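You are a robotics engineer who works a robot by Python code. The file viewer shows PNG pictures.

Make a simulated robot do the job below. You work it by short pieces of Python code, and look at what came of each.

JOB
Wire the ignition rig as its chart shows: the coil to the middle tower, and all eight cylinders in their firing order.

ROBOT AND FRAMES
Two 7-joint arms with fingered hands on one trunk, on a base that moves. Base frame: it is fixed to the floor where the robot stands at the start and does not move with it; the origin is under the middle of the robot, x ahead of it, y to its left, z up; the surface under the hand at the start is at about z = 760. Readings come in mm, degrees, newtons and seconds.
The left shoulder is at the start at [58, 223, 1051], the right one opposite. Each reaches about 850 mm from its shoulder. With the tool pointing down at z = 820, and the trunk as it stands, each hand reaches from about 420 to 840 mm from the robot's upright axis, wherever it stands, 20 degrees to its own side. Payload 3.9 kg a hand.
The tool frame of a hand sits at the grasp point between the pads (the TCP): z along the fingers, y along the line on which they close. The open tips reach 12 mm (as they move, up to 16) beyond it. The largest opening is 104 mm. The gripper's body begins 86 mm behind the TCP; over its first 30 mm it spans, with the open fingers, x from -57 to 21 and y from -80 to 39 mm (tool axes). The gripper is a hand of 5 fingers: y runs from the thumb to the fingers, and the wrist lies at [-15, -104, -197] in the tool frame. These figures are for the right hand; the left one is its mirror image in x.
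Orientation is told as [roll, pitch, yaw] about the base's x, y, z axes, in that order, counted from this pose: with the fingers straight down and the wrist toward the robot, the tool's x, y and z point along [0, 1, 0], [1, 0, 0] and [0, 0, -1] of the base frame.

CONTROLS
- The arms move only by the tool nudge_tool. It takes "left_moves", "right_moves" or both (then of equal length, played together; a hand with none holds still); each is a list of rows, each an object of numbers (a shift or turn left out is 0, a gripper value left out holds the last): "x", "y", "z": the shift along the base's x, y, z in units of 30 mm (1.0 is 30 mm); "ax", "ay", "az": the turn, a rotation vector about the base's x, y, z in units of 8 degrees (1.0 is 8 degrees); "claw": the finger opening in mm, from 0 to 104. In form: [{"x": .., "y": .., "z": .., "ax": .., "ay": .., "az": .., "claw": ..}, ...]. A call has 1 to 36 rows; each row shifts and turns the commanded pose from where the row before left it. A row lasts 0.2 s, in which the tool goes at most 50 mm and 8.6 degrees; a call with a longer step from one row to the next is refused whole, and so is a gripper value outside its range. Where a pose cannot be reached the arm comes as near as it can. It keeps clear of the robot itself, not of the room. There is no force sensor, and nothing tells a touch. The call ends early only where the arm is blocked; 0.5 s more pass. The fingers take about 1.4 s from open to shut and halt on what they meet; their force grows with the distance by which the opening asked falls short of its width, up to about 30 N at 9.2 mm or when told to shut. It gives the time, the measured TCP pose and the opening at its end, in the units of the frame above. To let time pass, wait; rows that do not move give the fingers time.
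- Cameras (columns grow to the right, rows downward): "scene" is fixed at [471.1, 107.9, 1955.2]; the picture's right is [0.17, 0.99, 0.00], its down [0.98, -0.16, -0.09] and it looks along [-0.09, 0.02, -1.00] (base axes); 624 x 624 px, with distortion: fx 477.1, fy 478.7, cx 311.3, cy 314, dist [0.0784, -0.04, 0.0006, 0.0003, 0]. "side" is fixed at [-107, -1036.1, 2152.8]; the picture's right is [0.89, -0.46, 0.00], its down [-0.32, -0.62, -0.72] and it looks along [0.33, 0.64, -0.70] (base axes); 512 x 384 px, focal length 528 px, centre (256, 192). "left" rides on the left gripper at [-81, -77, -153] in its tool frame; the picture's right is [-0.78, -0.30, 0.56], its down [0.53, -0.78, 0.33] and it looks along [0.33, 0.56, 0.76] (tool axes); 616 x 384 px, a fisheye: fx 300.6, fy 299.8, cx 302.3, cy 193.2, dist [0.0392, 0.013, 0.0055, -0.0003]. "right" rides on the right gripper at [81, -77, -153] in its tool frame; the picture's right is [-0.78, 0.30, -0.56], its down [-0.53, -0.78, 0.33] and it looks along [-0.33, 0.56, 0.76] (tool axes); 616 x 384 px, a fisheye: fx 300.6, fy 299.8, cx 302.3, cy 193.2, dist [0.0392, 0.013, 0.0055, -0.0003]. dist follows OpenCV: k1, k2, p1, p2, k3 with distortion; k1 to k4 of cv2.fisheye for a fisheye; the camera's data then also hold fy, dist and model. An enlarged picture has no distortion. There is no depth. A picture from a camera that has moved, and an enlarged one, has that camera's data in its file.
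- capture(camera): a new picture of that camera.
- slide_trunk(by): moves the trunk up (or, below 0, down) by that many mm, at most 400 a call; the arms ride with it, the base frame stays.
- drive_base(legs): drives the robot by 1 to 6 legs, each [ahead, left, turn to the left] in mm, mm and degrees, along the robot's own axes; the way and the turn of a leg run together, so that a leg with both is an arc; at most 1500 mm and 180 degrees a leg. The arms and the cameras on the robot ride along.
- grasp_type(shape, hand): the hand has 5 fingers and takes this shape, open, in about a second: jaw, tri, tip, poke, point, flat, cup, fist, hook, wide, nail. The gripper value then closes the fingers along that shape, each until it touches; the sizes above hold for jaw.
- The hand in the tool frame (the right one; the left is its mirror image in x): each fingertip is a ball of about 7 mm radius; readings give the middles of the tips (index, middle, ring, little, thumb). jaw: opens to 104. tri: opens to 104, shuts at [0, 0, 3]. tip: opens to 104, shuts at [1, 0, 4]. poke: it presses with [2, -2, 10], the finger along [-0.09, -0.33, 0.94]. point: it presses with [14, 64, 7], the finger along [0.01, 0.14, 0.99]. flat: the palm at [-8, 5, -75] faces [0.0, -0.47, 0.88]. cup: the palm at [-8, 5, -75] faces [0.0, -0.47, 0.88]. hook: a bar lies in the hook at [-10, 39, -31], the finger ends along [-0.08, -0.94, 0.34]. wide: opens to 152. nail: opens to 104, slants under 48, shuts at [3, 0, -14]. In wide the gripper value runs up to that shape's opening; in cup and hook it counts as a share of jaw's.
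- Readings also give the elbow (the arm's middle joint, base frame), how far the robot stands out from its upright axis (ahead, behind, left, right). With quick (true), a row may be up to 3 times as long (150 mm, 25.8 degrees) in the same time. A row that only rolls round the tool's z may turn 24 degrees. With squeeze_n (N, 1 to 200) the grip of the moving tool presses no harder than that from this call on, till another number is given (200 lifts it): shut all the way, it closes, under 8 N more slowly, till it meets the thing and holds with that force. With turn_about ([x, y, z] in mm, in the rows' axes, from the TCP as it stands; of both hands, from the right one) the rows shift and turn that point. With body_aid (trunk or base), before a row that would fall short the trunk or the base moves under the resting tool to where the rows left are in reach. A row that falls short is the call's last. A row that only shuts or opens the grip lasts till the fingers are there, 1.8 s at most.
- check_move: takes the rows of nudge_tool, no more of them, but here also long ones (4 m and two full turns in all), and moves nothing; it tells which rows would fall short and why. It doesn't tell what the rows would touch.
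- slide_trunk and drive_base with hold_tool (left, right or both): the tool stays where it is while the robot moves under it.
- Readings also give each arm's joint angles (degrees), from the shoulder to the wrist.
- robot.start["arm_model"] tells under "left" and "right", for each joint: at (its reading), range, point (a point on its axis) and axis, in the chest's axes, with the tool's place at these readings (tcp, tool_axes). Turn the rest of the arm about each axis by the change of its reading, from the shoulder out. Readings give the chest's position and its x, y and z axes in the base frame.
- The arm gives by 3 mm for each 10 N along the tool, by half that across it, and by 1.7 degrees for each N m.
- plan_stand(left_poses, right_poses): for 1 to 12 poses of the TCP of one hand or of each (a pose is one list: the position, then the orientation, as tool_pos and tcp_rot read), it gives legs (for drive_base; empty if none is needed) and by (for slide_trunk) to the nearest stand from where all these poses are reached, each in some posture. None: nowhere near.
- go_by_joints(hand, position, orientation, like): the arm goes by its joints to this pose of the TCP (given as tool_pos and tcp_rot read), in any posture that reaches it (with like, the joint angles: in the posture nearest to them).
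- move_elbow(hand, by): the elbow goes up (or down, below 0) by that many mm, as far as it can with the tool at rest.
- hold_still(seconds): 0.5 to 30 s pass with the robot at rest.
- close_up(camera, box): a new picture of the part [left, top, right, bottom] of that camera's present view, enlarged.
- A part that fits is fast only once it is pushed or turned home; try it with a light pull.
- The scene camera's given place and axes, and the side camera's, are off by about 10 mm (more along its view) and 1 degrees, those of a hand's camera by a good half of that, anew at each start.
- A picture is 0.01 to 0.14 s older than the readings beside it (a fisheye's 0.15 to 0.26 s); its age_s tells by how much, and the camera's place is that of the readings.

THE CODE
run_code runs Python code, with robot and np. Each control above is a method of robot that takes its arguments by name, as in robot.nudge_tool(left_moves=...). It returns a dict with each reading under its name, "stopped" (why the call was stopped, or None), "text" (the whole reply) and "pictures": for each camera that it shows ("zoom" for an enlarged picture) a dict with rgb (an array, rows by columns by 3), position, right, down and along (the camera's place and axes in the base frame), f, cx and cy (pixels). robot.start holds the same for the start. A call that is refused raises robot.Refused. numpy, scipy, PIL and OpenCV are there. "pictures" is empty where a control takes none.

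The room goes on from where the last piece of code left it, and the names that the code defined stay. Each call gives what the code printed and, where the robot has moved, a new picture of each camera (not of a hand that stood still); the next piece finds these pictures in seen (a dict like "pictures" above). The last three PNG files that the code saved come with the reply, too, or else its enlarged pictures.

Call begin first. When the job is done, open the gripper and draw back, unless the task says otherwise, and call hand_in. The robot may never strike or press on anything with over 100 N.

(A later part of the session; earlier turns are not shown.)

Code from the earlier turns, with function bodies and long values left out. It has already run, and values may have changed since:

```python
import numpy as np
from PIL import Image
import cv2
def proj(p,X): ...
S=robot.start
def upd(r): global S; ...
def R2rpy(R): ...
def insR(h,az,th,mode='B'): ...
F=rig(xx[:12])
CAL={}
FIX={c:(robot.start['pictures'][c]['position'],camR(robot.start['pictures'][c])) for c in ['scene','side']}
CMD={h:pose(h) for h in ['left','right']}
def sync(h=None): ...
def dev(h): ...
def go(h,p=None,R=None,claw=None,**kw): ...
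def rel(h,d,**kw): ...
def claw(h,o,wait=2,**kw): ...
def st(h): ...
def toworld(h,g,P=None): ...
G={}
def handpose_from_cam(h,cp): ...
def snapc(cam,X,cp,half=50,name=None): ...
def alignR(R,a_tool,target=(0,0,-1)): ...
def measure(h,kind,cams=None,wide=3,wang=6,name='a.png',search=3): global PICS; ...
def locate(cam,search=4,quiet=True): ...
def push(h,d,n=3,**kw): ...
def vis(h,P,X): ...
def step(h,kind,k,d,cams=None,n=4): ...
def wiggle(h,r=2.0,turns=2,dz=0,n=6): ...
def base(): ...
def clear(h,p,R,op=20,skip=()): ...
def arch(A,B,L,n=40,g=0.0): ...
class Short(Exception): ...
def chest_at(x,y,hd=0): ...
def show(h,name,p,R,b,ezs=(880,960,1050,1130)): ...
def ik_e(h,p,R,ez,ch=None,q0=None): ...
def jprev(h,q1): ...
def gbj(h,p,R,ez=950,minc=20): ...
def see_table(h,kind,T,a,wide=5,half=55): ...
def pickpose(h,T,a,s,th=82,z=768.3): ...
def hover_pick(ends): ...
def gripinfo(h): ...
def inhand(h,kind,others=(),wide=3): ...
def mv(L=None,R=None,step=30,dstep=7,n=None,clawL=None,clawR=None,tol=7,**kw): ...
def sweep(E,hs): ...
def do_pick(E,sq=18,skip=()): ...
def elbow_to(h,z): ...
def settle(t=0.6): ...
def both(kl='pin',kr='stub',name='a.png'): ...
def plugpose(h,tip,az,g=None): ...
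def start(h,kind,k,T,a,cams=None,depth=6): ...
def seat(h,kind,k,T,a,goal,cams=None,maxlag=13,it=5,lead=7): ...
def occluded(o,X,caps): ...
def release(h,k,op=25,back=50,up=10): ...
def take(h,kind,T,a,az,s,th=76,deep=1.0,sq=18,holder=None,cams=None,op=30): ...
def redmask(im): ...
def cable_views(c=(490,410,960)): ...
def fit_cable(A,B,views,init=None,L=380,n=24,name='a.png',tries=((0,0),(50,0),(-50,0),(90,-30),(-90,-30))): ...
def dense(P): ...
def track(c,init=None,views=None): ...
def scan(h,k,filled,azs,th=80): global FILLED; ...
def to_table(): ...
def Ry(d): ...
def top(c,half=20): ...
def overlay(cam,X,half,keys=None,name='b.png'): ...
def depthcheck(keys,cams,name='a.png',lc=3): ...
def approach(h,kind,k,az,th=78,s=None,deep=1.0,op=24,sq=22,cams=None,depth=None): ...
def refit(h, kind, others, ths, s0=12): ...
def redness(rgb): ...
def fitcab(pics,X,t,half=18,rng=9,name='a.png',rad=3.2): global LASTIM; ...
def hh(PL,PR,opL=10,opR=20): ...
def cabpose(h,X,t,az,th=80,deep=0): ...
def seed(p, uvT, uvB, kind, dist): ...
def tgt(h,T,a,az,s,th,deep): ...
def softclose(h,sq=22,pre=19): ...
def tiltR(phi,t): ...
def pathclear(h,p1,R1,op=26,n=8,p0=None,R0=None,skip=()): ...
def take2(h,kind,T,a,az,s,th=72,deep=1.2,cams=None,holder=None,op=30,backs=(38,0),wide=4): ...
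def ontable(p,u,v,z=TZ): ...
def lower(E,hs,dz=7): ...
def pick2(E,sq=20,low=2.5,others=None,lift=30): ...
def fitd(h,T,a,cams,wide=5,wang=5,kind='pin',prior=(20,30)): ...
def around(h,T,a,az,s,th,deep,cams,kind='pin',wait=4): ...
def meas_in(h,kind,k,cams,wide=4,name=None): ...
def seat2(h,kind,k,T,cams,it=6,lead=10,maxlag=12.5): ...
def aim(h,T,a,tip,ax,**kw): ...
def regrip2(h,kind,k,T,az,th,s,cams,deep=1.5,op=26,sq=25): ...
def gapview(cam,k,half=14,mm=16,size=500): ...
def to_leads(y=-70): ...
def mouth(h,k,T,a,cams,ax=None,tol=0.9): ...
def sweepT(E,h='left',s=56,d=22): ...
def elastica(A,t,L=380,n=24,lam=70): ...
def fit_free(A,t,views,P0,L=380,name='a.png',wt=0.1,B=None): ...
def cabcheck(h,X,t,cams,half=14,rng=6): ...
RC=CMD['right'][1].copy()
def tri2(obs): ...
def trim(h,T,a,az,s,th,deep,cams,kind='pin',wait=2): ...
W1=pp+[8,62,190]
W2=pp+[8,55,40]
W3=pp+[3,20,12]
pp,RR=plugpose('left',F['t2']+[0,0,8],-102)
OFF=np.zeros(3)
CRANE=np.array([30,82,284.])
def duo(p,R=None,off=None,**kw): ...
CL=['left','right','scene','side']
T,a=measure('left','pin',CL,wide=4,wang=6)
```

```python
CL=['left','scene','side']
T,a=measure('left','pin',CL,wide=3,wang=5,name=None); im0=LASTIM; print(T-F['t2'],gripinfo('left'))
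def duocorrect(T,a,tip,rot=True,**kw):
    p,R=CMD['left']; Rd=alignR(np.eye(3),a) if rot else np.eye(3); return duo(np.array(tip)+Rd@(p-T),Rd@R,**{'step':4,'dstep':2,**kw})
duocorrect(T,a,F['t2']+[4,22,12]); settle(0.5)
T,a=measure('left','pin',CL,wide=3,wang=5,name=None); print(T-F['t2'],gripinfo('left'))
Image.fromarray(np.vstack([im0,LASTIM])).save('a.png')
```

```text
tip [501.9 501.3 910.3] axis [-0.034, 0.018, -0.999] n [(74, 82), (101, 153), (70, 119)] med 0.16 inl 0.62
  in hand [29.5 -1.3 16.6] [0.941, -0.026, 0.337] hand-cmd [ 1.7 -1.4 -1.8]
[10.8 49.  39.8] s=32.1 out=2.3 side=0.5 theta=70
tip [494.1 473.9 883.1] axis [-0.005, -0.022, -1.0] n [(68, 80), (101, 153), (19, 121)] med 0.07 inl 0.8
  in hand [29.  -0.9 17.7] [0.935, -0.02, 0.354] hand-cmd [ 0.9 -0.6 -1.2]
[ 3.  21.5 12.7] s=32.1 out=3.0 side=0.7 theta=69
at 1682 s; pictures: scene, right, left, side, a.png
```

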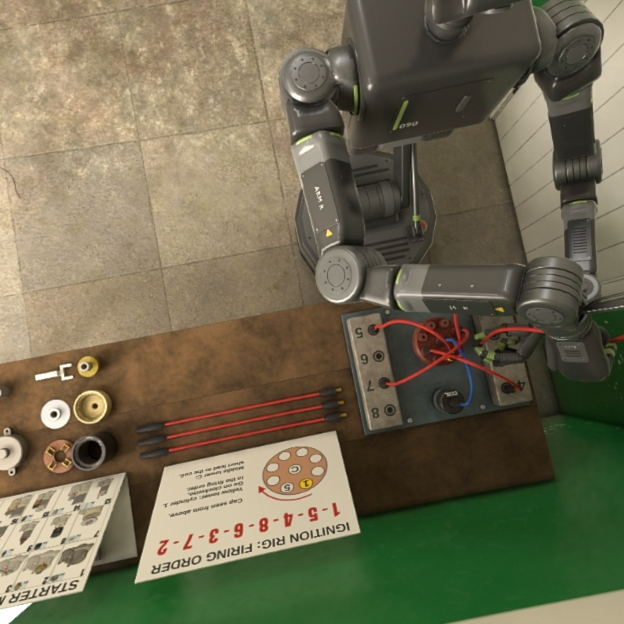

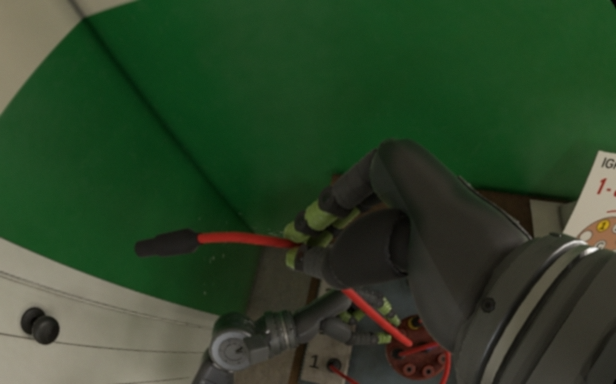

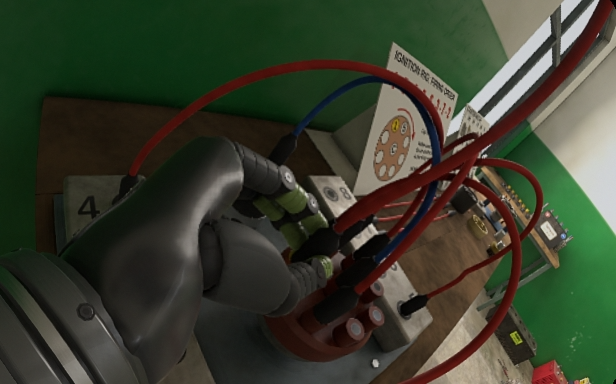

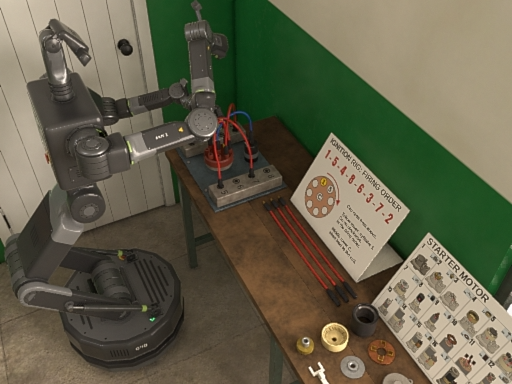

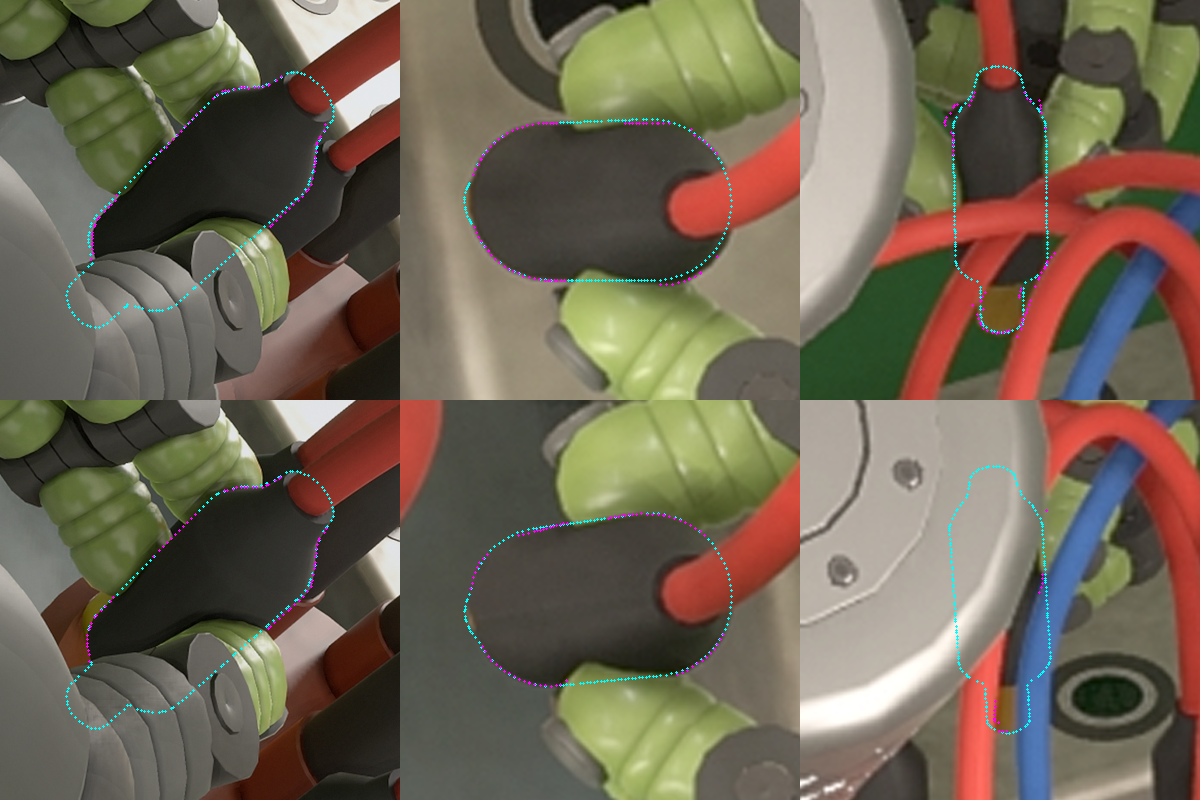

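```python
elbow_to('right',1240)
duocorrect(T,a,F['t2']+[0,0.5,6],rot=False); settle(0.5)
T,a=measure('left','pin',['left','scene'],wide=3,wang=4,name=None); print(T-F['t2'],gripinfo('left'),dev('left'))
im0=LASTIM
def look(c,P,half,size=400,marks=()):
    z=snapc(c,P,locate(c,3) if c in CAL else FIX[c],half); im=np.clip(255*(np.asarray(z['rgb'])/255.)**0.7,0,255).astype(np.uint8).copy()
    for k,rad in marks:
        for q in proj(z,F[k]+rad*np.stack([np.cos(np.arange(24)*np.pi/12),np.sin(np.arange(24)*np.pi/12),np.zeros(24)],1)): cv2.circle(im,(int(q[0]),int(q[1])),2,(0,255,0),-1)
    return cv2.resize(im,(int(im.shape[1]*size/im.shape[0]),size))
r2=np.hstack([look(c,F['t2']+[0,0,10],40,marks=[('t2',9),('t7',9),('t1',9)]) for c in ('scene','side','right')]); W=max(r2.shape[1],im0.shape[1])
Image.fromarray(np.vstack([np.pad(r,((0,0),(0,W-r.shape[1]),(0,0))) for r in (im0,r2)])).save('a.png')
```

```text
right elbow [329.6, 166.2, 1240.3] [103.   9. -72.  77.  75. -69.  94.]
tip [489.8 452.  875.8] axis [-0.002, -0.032, -0.999] n [(77, 84), (35, 148)] med 0.06 inl 0.88
  in hand [28.8 -0.9 18. ] [0.932, -0.015, 0.362] hand-cmd [-0.4 -1.1 -1.9]
[-1.3 -0.4  5.3] s=32.1 out=3.0 side=0.6 theta=69 (array([-1.1, -1.2, -1.8]), array([-0.2,  0.2, -0.3]))
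at 1686 s; pictures: scene, right, left, side, a.png
```

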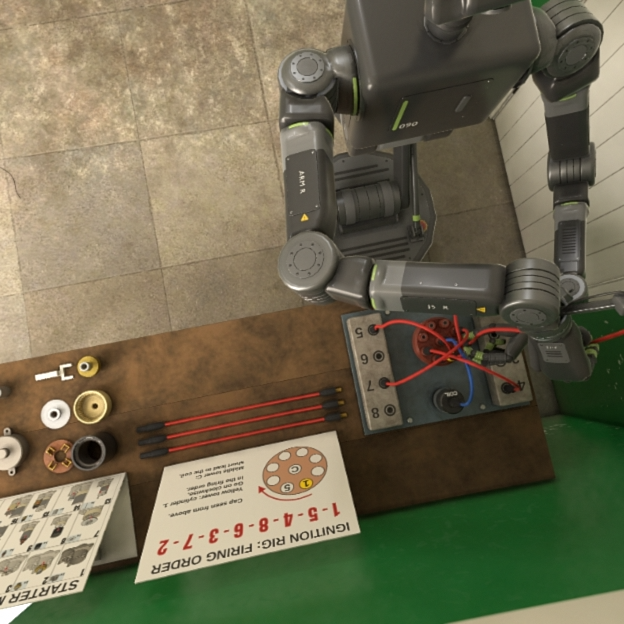

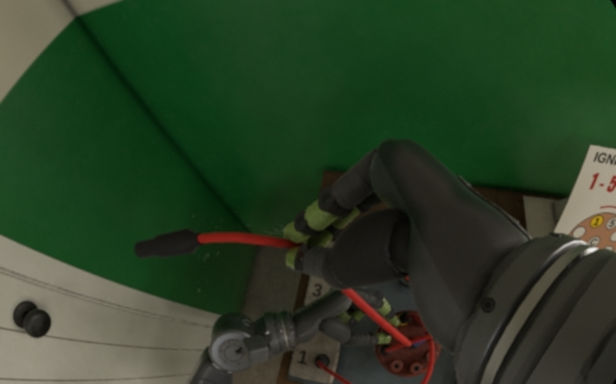

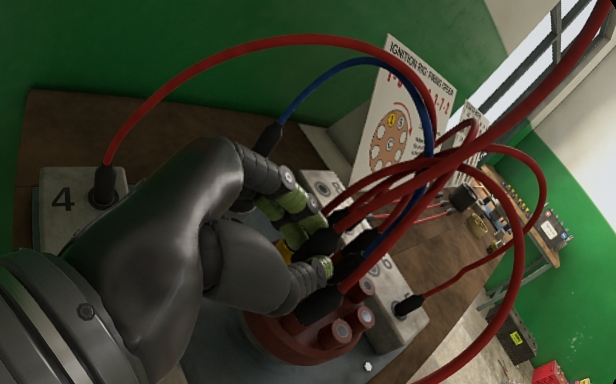

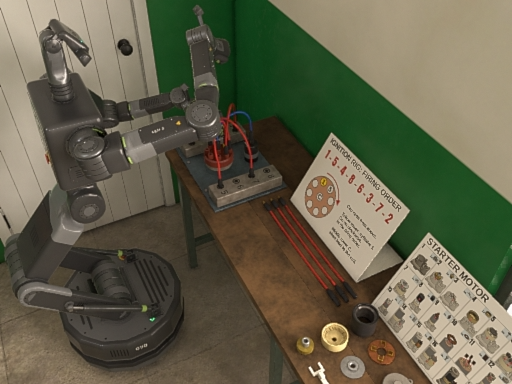

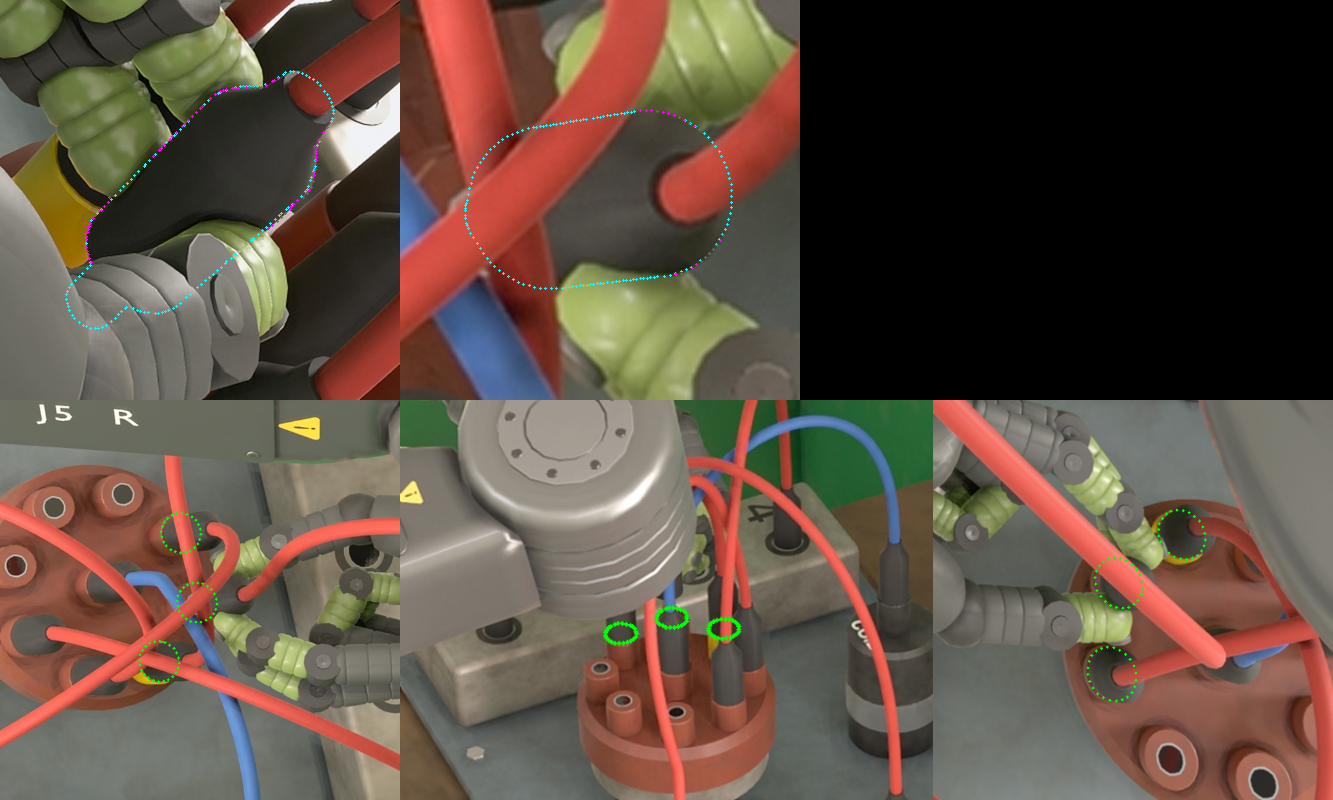

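```python
rel('right',[0,0,-10],n=3)
CL=['left','scene']
T,a=start('left','pin','t2',T,a,CL); print(gripinfo('left'))
```

```text
==> err [-1.28, -0.37, 5.34] tilt 1.8
tip [491.9 452.5 873.6] axis [0.029, -0.011, -1.0] n [(75, 85), (30, 148)] med 0.1 inl 0.86
  in hand [28.5 -0.1 18.1] [0.929, 0.012, 0.37] hand-cmd [ 0.1 -0.6 -2. ]
==> err [0.78, 0.1, 3.18] tilt 1.8
tip [489.5 451.7 868.9] axis [-0.099, 0.003, -0.995] n [(72, 78), (37, 155)] med 0.09 inl 0.85
  in hand [27.6 -3.8 18.2] [0.92, -0.12, 0.374] hand-cmd [ 1.8 -1.5  1.8]
>>> err [-1.6 -0.7 -1.5] lag [ 0.3 -1.5  1.1] open 11.5
Traceback (most recent call last):
  File "code228", line 3, in <module>
    T,a=start('left','pin','t2',T,a,CL); print(gripinfo('left'))
        ~~~~~^^^^^^^^^^^^^^^^^^^^^^^^^^
  File "code69", line 7, in start
    if (T-F[k])[2]>-1.5 or np.hypot(*(T-F[k])[:2])>2: raise Short('did not start')
                                                      ^^^^^^^^^^^^^^^^^^^^^^^^^^^^
Short: did not start
at 1691 s; pictures: scene, right, left, side, a.png
```

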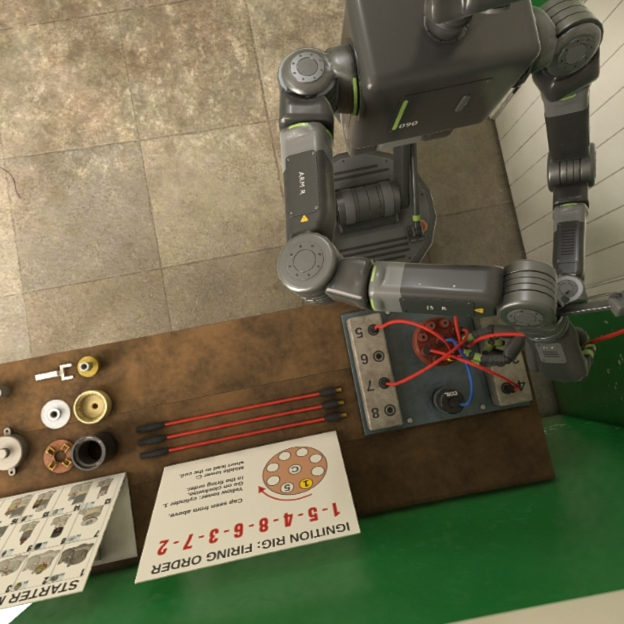

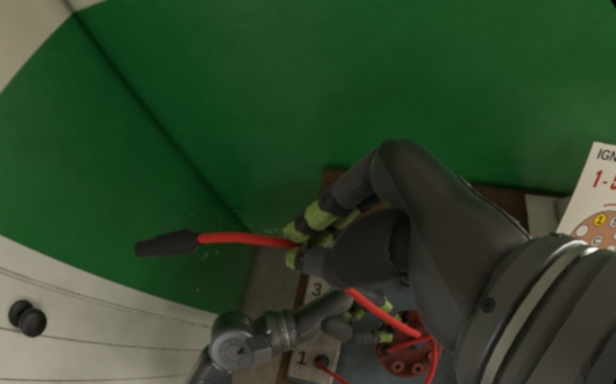

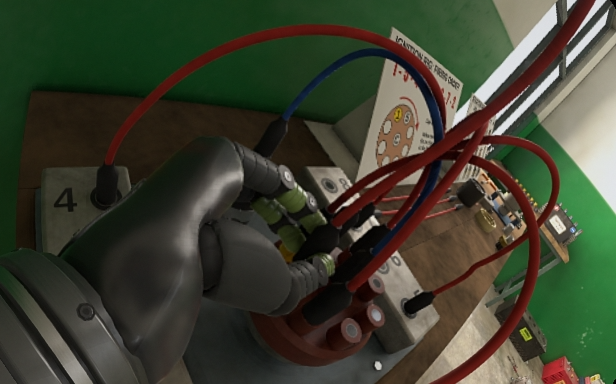

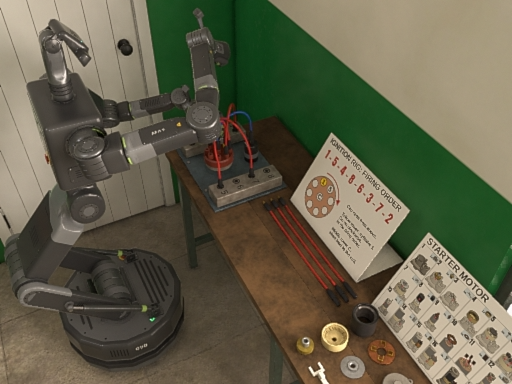

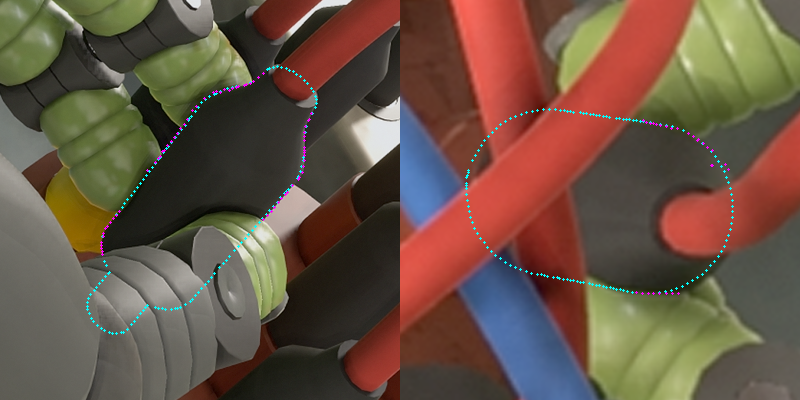

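```python
rel('left',[0,0,12],n=4); duo(CMD['left'][0]+[4,24,4],step=5); settle(1)
T,a=measure('left','pin',['left','scene'],wide=4,wang=6,name=None); im0=LASTIM
T,a=measure('left','pin',['left','scene'],wide=2,wang=2,name=None); print(T-F['t2'],gripinfo('left'))
Image.fromarray(np.vstack([im0,LASTIM])).save('a.png')
```

```text
tip [497.6 476.5 879.4] axis [0.052, -0.03, -0.998] n [(66, 81), (90, 147)] med 0.09 inl 0.9
  in hand [29.2  1.2 18.6] [0.923, 0.039, 0.383] hand-cmd [ 1.1  0.  -2.2]
tip [497.6 476.4 879.4] axis [0.05, -0.033, -0.998] n [(69, 82), (87, 146)] med 0.09 inl 0.88
  in hand [29.3  1.1 18.7] [0.922, 0.038, 0.385] hand-cmd [ 1.1 -0.  -2.2]
[ 6.5 24.1  8.9] s=32.9 out=2.6 side=0.9 theta=67
at 1695 s; pictures: scene, right, left, side, a.png
```

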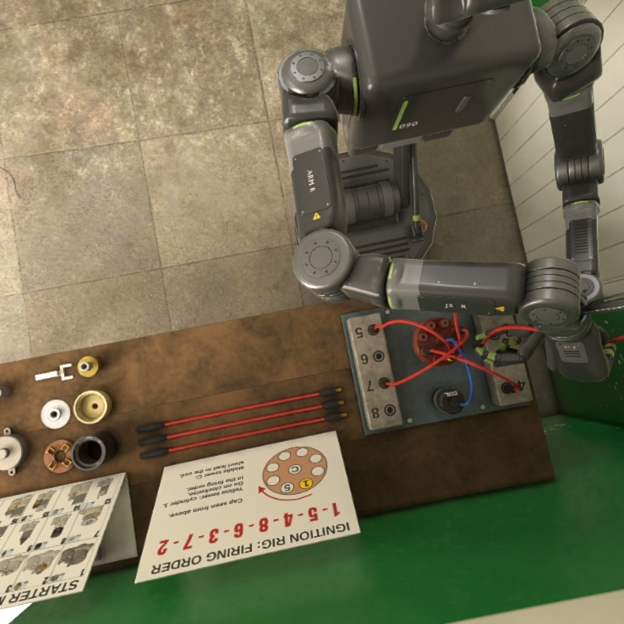

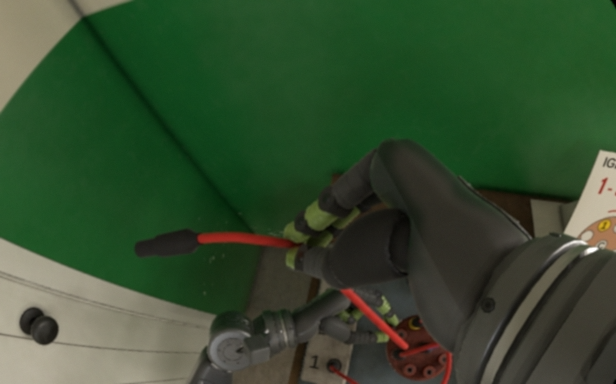

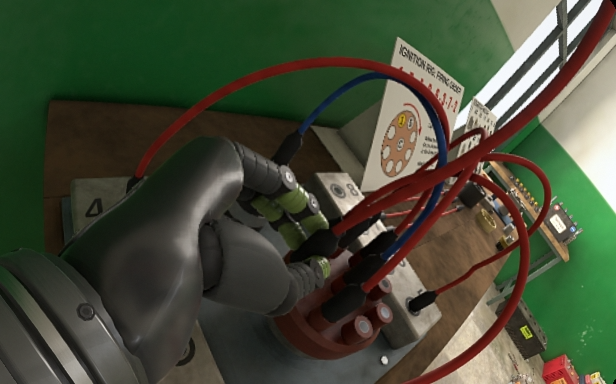

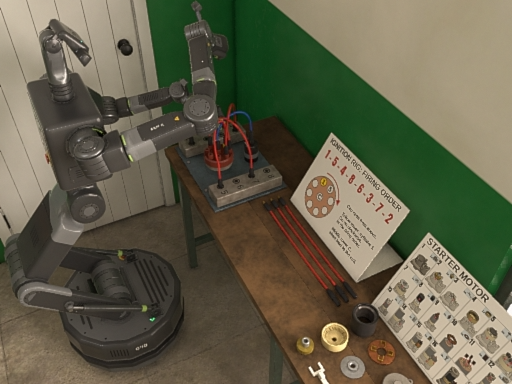

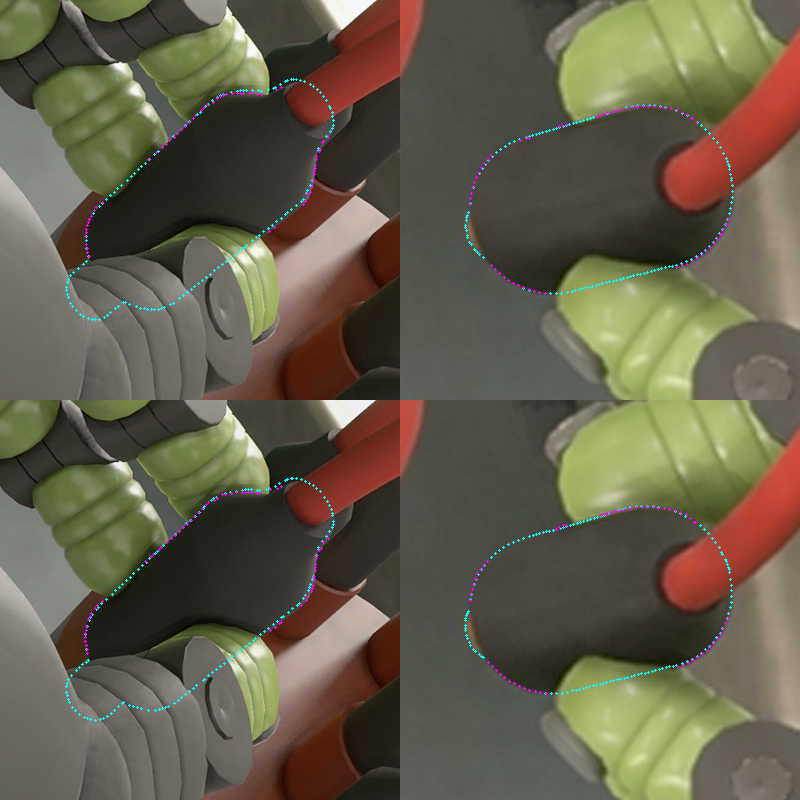

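```python
claw('left',0,squeeze_n=26,wait=1); settle(0.5)
T,a=measure('left','pin',CL,wide=2,wang=3,name=None)
duocorrect(T,a,F['t2']+[3,20,7]); settle(0.5)
T,a=measure('left','pin',CL,wide=2,wang=3,name=None); im0=LASTIM; print(T-F['t2'],gripinfo('left')); G0=G['left']
duocorrect(T,a,F['t2']+[0.8,0.6,4.5],rot=False); settle(0.5)
P=handpose_from_cam('left',locate('left',3)); print('by hand pose',toworld('left',G0,P)[0]-F['t2'])
T,a=measure('left','pin',CL,wide=2,wang=3,name=None); print(T-F['t2'],gripinfo('left'))
Image.fromarray(np.vstack([im0,LASTIM])).save('a.png')
```

```text
left opening 10.4 [-10.4, 13.2, 3.7] [-1.2, -12.2, 3.2]
tip [494.8 476.8 880.1] axis [-0.032, -0.006, -0.999] n [(65, 76), (105, 154)] med 0.07 inl 0.86
  in hand [28.5 -1.7 18.6] [0.925, -0.049, 0.377] hand-cmd [ 1.  -0.1 -2.2]
tip [494.  471.1 878.3] axis [0.012, -0.011, -1.0] n [(71, 81), (108, 151)] med 0.04 inl 0.93
  in hand [28.1 -1.3 18.6] [0.921, -0.036, 0.387] hand-cmd [ 0.6 -1.2 -1.5]
[ 2.9 18.7  7.9] s=31.8 out=3.0 side=0.8 theta=67
by hand pose [0.9 0.2 4.7]
tip [492.6 452.  874.3] axis [0.024, -0.02, -0.999] n [(72, 80), (40, 147)] med 0.07 inl 0.83
  in hand [28.7 -0.7 19.3] [0.919, -0.02, 0.393] hand-cmd [ 0.8 -1.6 -1.3]
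[ 1.5 -0.3  3.9] s=32.6 out=3.2 side=1.0 theta=67
at 1699 s; pictures: scene, right, left, side, a.png
```

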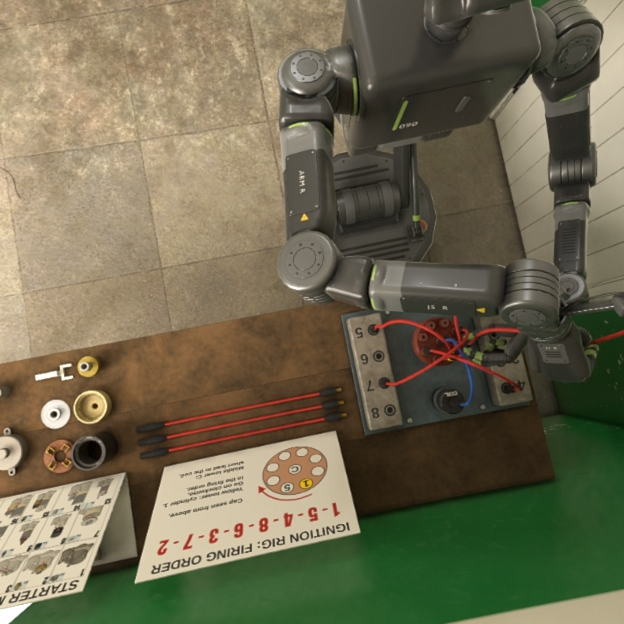

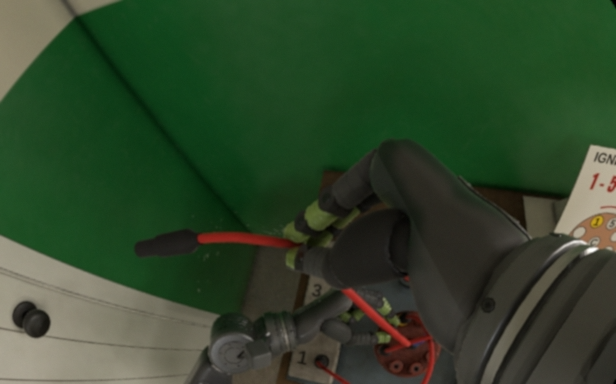

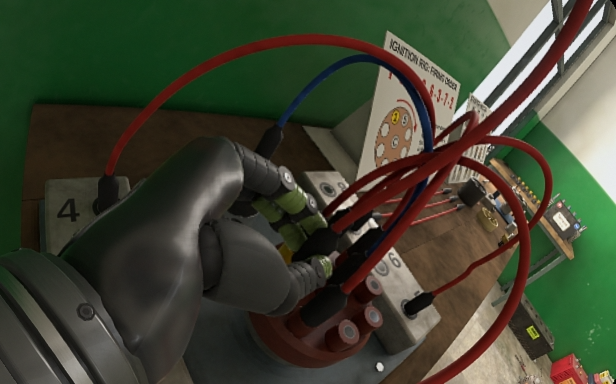

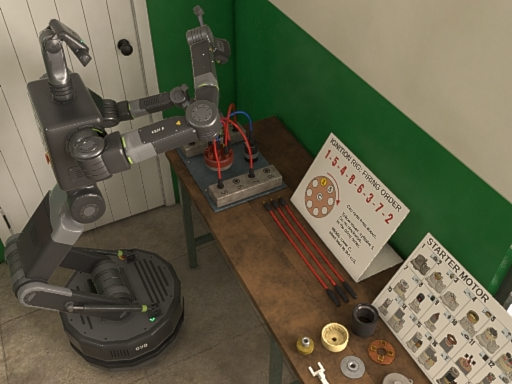

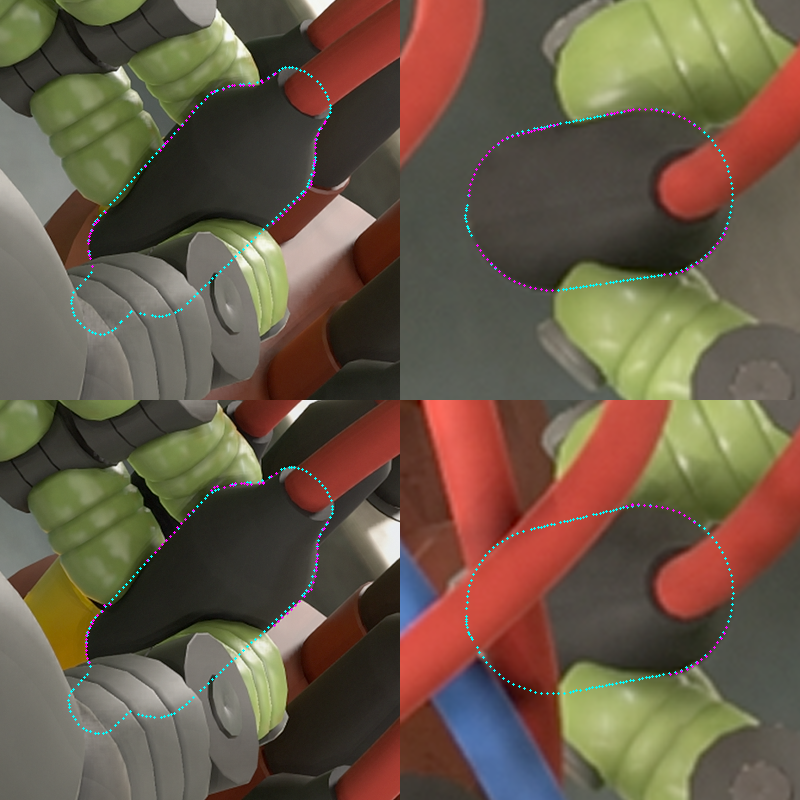

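```python
push('left',[-0.9,0,-2],n=2); rel('right',[0,0,-8],n=2)
T,a=step('left','pin','t2',5.5,CL,n=5); im0=LASTIM; print(np.round(a,3).tolist(),gripinfo('left'))
wiggle('left',1.3,2,dz=2); settle(0.5)
T,a=measure('left','pin',CL,wide=4,wang=6,name=None); print('>>>',T-F['t2'],dev('left')[0],gripinfo('left'))
Image.fromarray(np.vstack([im0,LASTIM])).save('a.png')
```

```text
tip [491.5 452.8 868.6] axis [0.015, -0.021, -1.0] n [(74, 81), (34, 152)] med 0.07 inl 0.83
  in hand [28.4 -1.  19.3] [0.918, -0.031, 0.395] hand-cmd [ 0.9 -0.7  0.2]
>>> err [ 0.4  0.5 -1.8] lag [-0.1 -1.2  0.4] open 10.4
[0.015, -0.021, -1.0] s=32.3 out=3.2 side=1.0 theta=67
tip [491.4 452.1 866.1] axis [0.058, -0.067, -0.996] n [(73, 83), (23, 141)] med 0.1 inl 0.79
  in hand [26.8 -0.3 19.1] [0.904, 0.022, 0.428] hand-cmd [ 0.3 -1.  -2. ]
>>> [ 0.3 -0.3 -4.4] [-0.3 -1.1 -2.6] s=30.9 out=2.6 side=-0.0 theta=65
at 1706 s; pictures: scene, right, left, side, a.png
```

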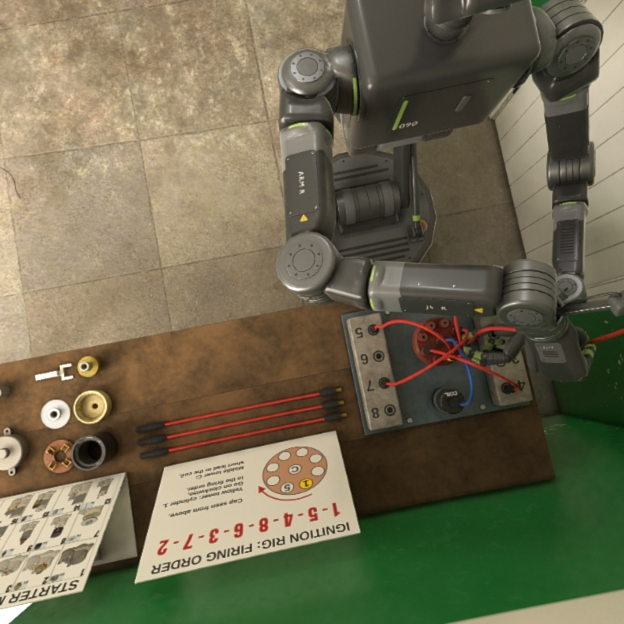

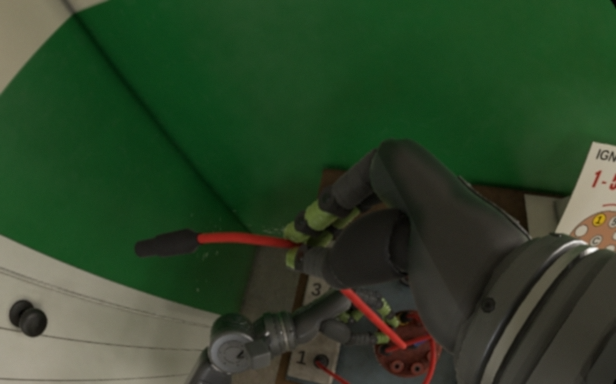

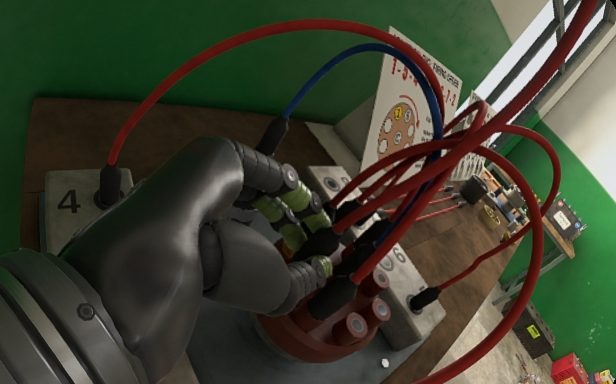

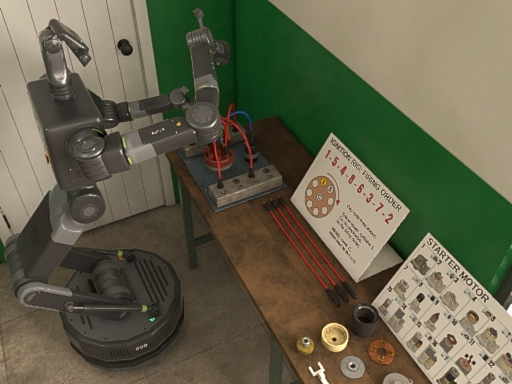

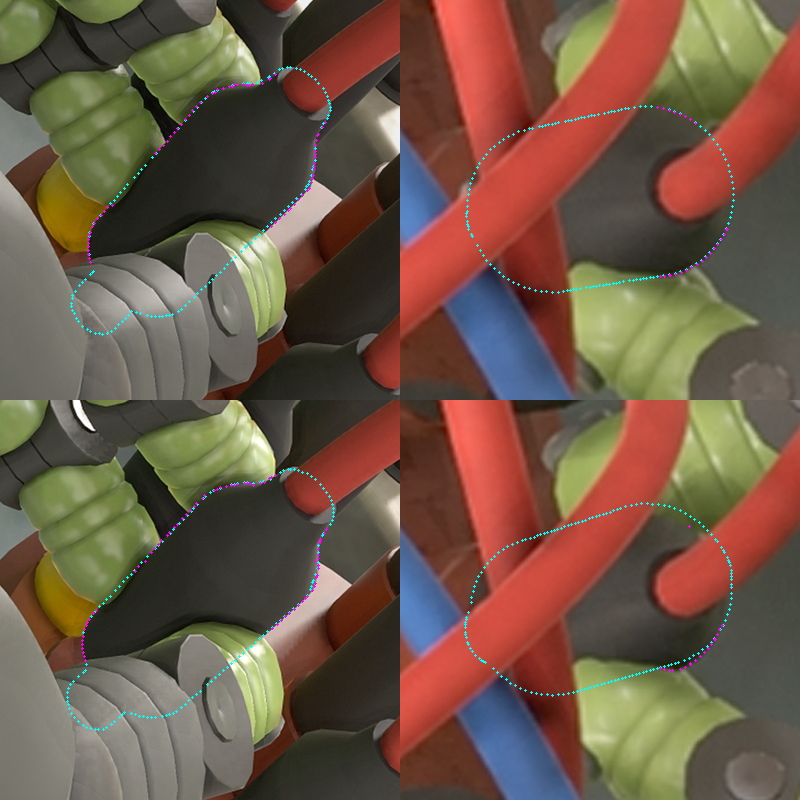

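```python
rel('right',[0,0,-6],n=2)
ims=[]
for i in range(2):
    push('left',[a[0]*22,a[1]*22,-3],n=3); wiggle('left',1.5,2,dz=3); settle(0.5)
    T,a=measure('left','pin',CL,wide=4,wang=6,name=None); ims.append(LASTIM); print('>>>',T-F['t2'],'lag',dev('left')[0],gripinfo('left'),S['left_opening'])
    if (T-F['t2'])[2]<-9.5 or dev('left')[0][2]>7: break
Image.fromarray(np.vstack(ims)).save('a.png')
```

```text
tip [491.6 452.3 861.4] axis [0.015, -0.009, -1.0] n [(79, 87), (30, 144)] med 0.09 inl 0.79
  in hand [27.2 -1.2 18.5] [0.923, -0.03, 0.385] hand-cmd [-0.1 -0.2 -0.5]
>>> [ 0.5 -0.1 -9. ] lag [-0.3  0.4 -0.9] s=30.8 out=3.3 side=0.7 theta=67 10.3
tip [491.8 452.2 859.7] axis [-0.0, -0.016, -1.0] n [(73, 79), (31, 146)] med 0.07 inl 0.84
  in hand [26.8 -1.4 18.9] [0.92, -0.047, 0.389] hand-cmd [0.1 0.6 3.6]
>>> [  0.7  -0.2 -10.7] lag [0.  1.3 3.9] s=30.6 out=3.7 side=1.0 theta=67 10.4
at 1715 s; pictures: scene, right, left, side, a.png
```

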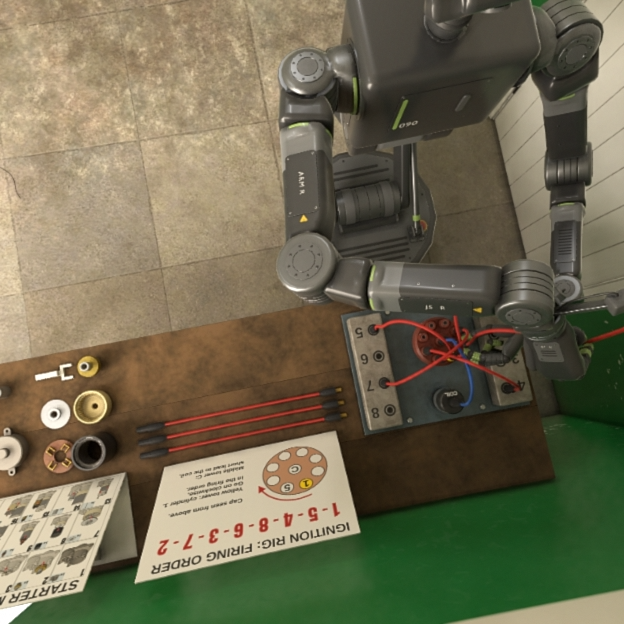

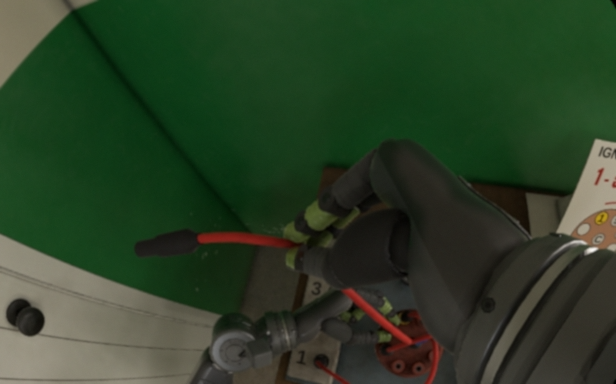

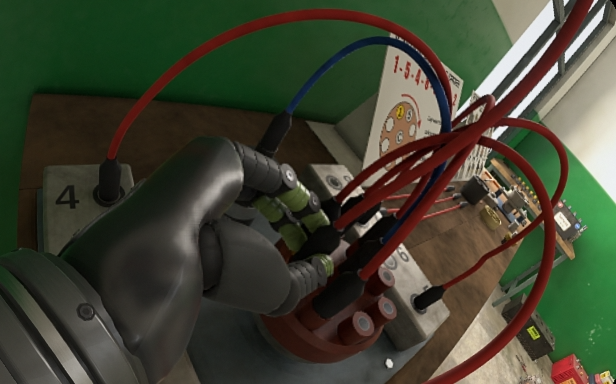

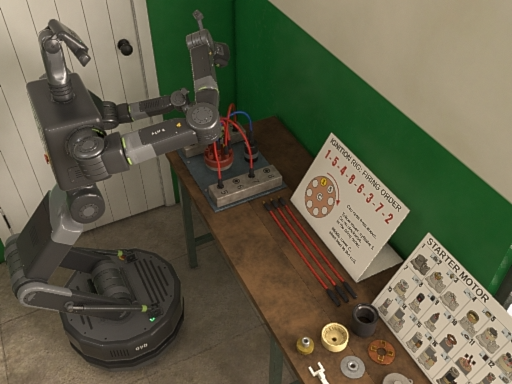

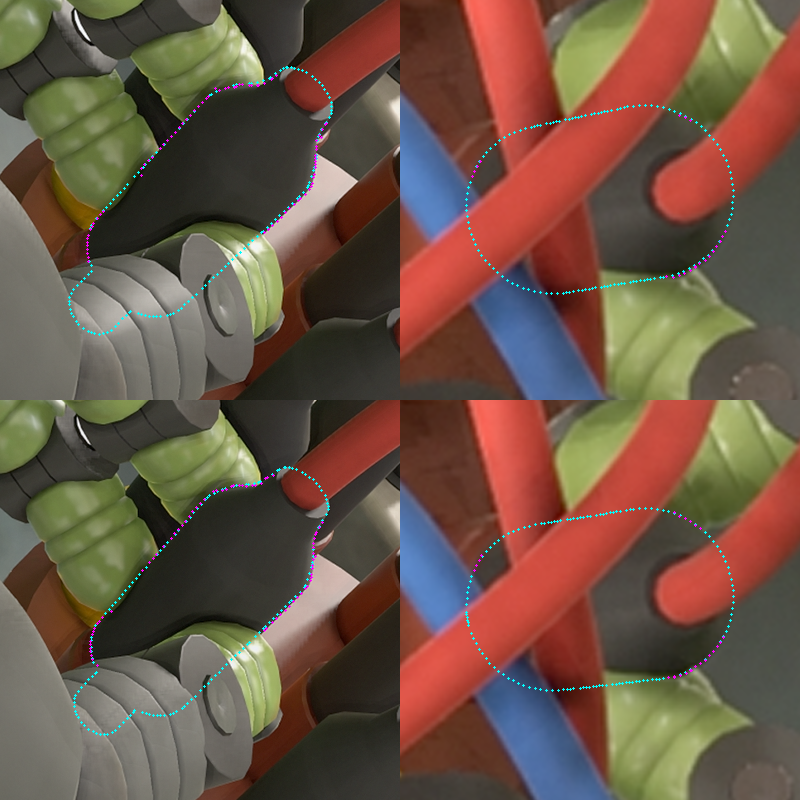

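```python
T,a=regrip2('left','pin','t2',T,-102,76,35.5,CL,deep=0,op=20,sq=27)
T,a=seat2('left','pin','t2',T,CL,it=4,lead=10,maxlag=11.5)
```

```text
left opening 20.6 [-10.3, 16.7, 3.9] [-2.5, -15.7, 1.7]
before close s=35.3 out=1.3 side=-0.2 theta=76
left opening 14.1 [-8.7, 13.2, 3.9] [-0.6, -11.7, 1.6]
>>> depth 10.8 xy [ 0.6 -0.1] score 0.37 hand z 25.0 lag [ 0.7 -0.3 -2.2] open 11.2 s=34.9 out=2.0 side=0.5 theta=76
>>> depth 13.3 xy [-0.   0.1] score 0.29 hand z 18.0 lag [0.9 1.2 4.9] open 11.6 s=30.5 out=2.4 side=0.4 theta=76
>>> depth 15.8 xy [ 0.7 -1.1] score 0.32 hand z 16.3 lag [ 0.6  0.8 12.2] open 11.1 s=31.3 out=2.9 side=0.4 theta=75
>>> depth 15.4 xy [-0.  -0.1] score 0.40 hand z 15.5 lag [ 0.7  0.1 11.4] open 11.2 s=30.1 out=2.4 side=0.1 theta=76
>>> depth 15.4 xy [ 0.2 -0.1] score 0.41 hand z 17.4 lag [1.4 0.3 3.9] open 11.2 s=32.0 out=2.6 side=0.3 theta=75
HOME
at 1735 s; pictures: scene, left, side, b.png
```

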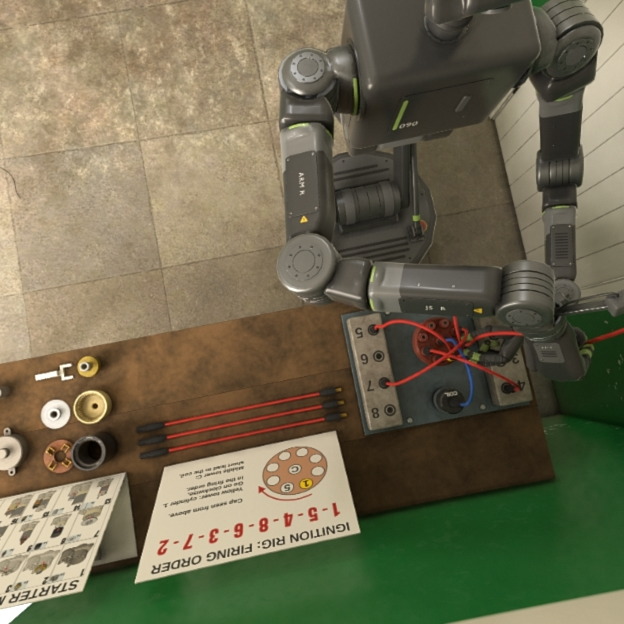

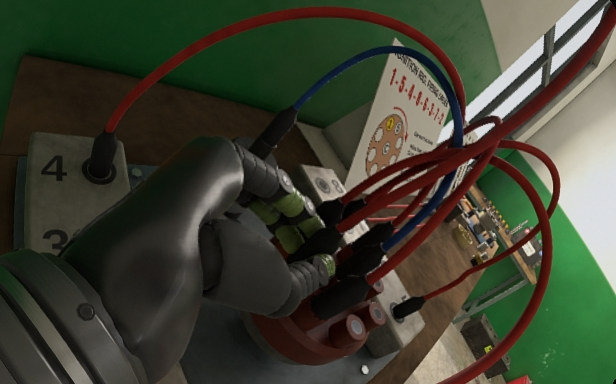

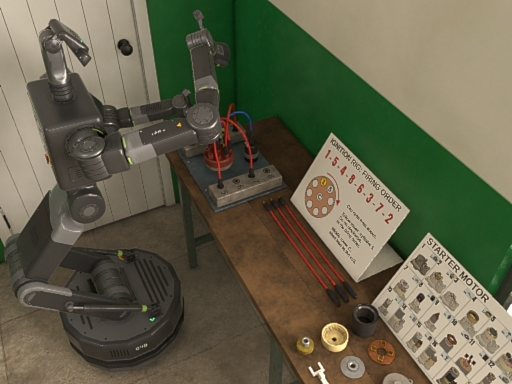

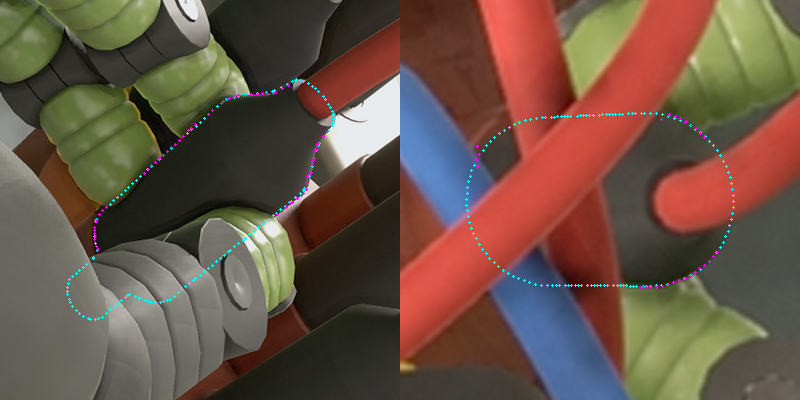

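```python
release('left','t2',op=20,back=60,up=8)
W1=([490,620,905],insR('left',-90,85)); W2=([480,660,858],insR('left',-82,100))
print(pathclear('left',*W1,20),pathclear('left',*W2,20,p0=W1[0],R0=W1[1])); show('left','graze',*W2,tuple(base()),(880,950))
go('left',*W1,step=15,tol=10); go('left',*W2,step=12,tol=10); settle(0.5); st('left'); print(S['stands out'])
Image.fromarray(np.hstack([gapview('left',k) for k in ('t1','t2','t7')])).save('a.png')
```

```text
left opening 20.3 [-7.7, 15.8, 4.3] [-0.9, -16.9, 1.6]
('headL', 40.9) ('headL', 59.1)
left graze [11, 25, 0, 69, 132, -57, -12] e0 m32 el[61, 778, 880] | [15, 40, -25, 69, 164, -48, -29] e0 m0 el[69, 841, 922]
left cmd [480. 660. 858.] [-100.    0.    8.] dev [-0.7 -0.5 -2. ] [ 0.2 -0.1 -0.2] open 20.5 tips [-9.6, 17.7, 4.1] [-0.8, -18.2, 2.7] q [11, 21, 6, 69, 124, -61, -8] elb [63, 759, 871]
[591.0, 375.0, 476.0, 352.0]
t1 elev 5 dist 408
t2 elev 6 dist 379
t7 elev 6 dist 371
at 1743 s; pictures: scene, left, side, a.png
```

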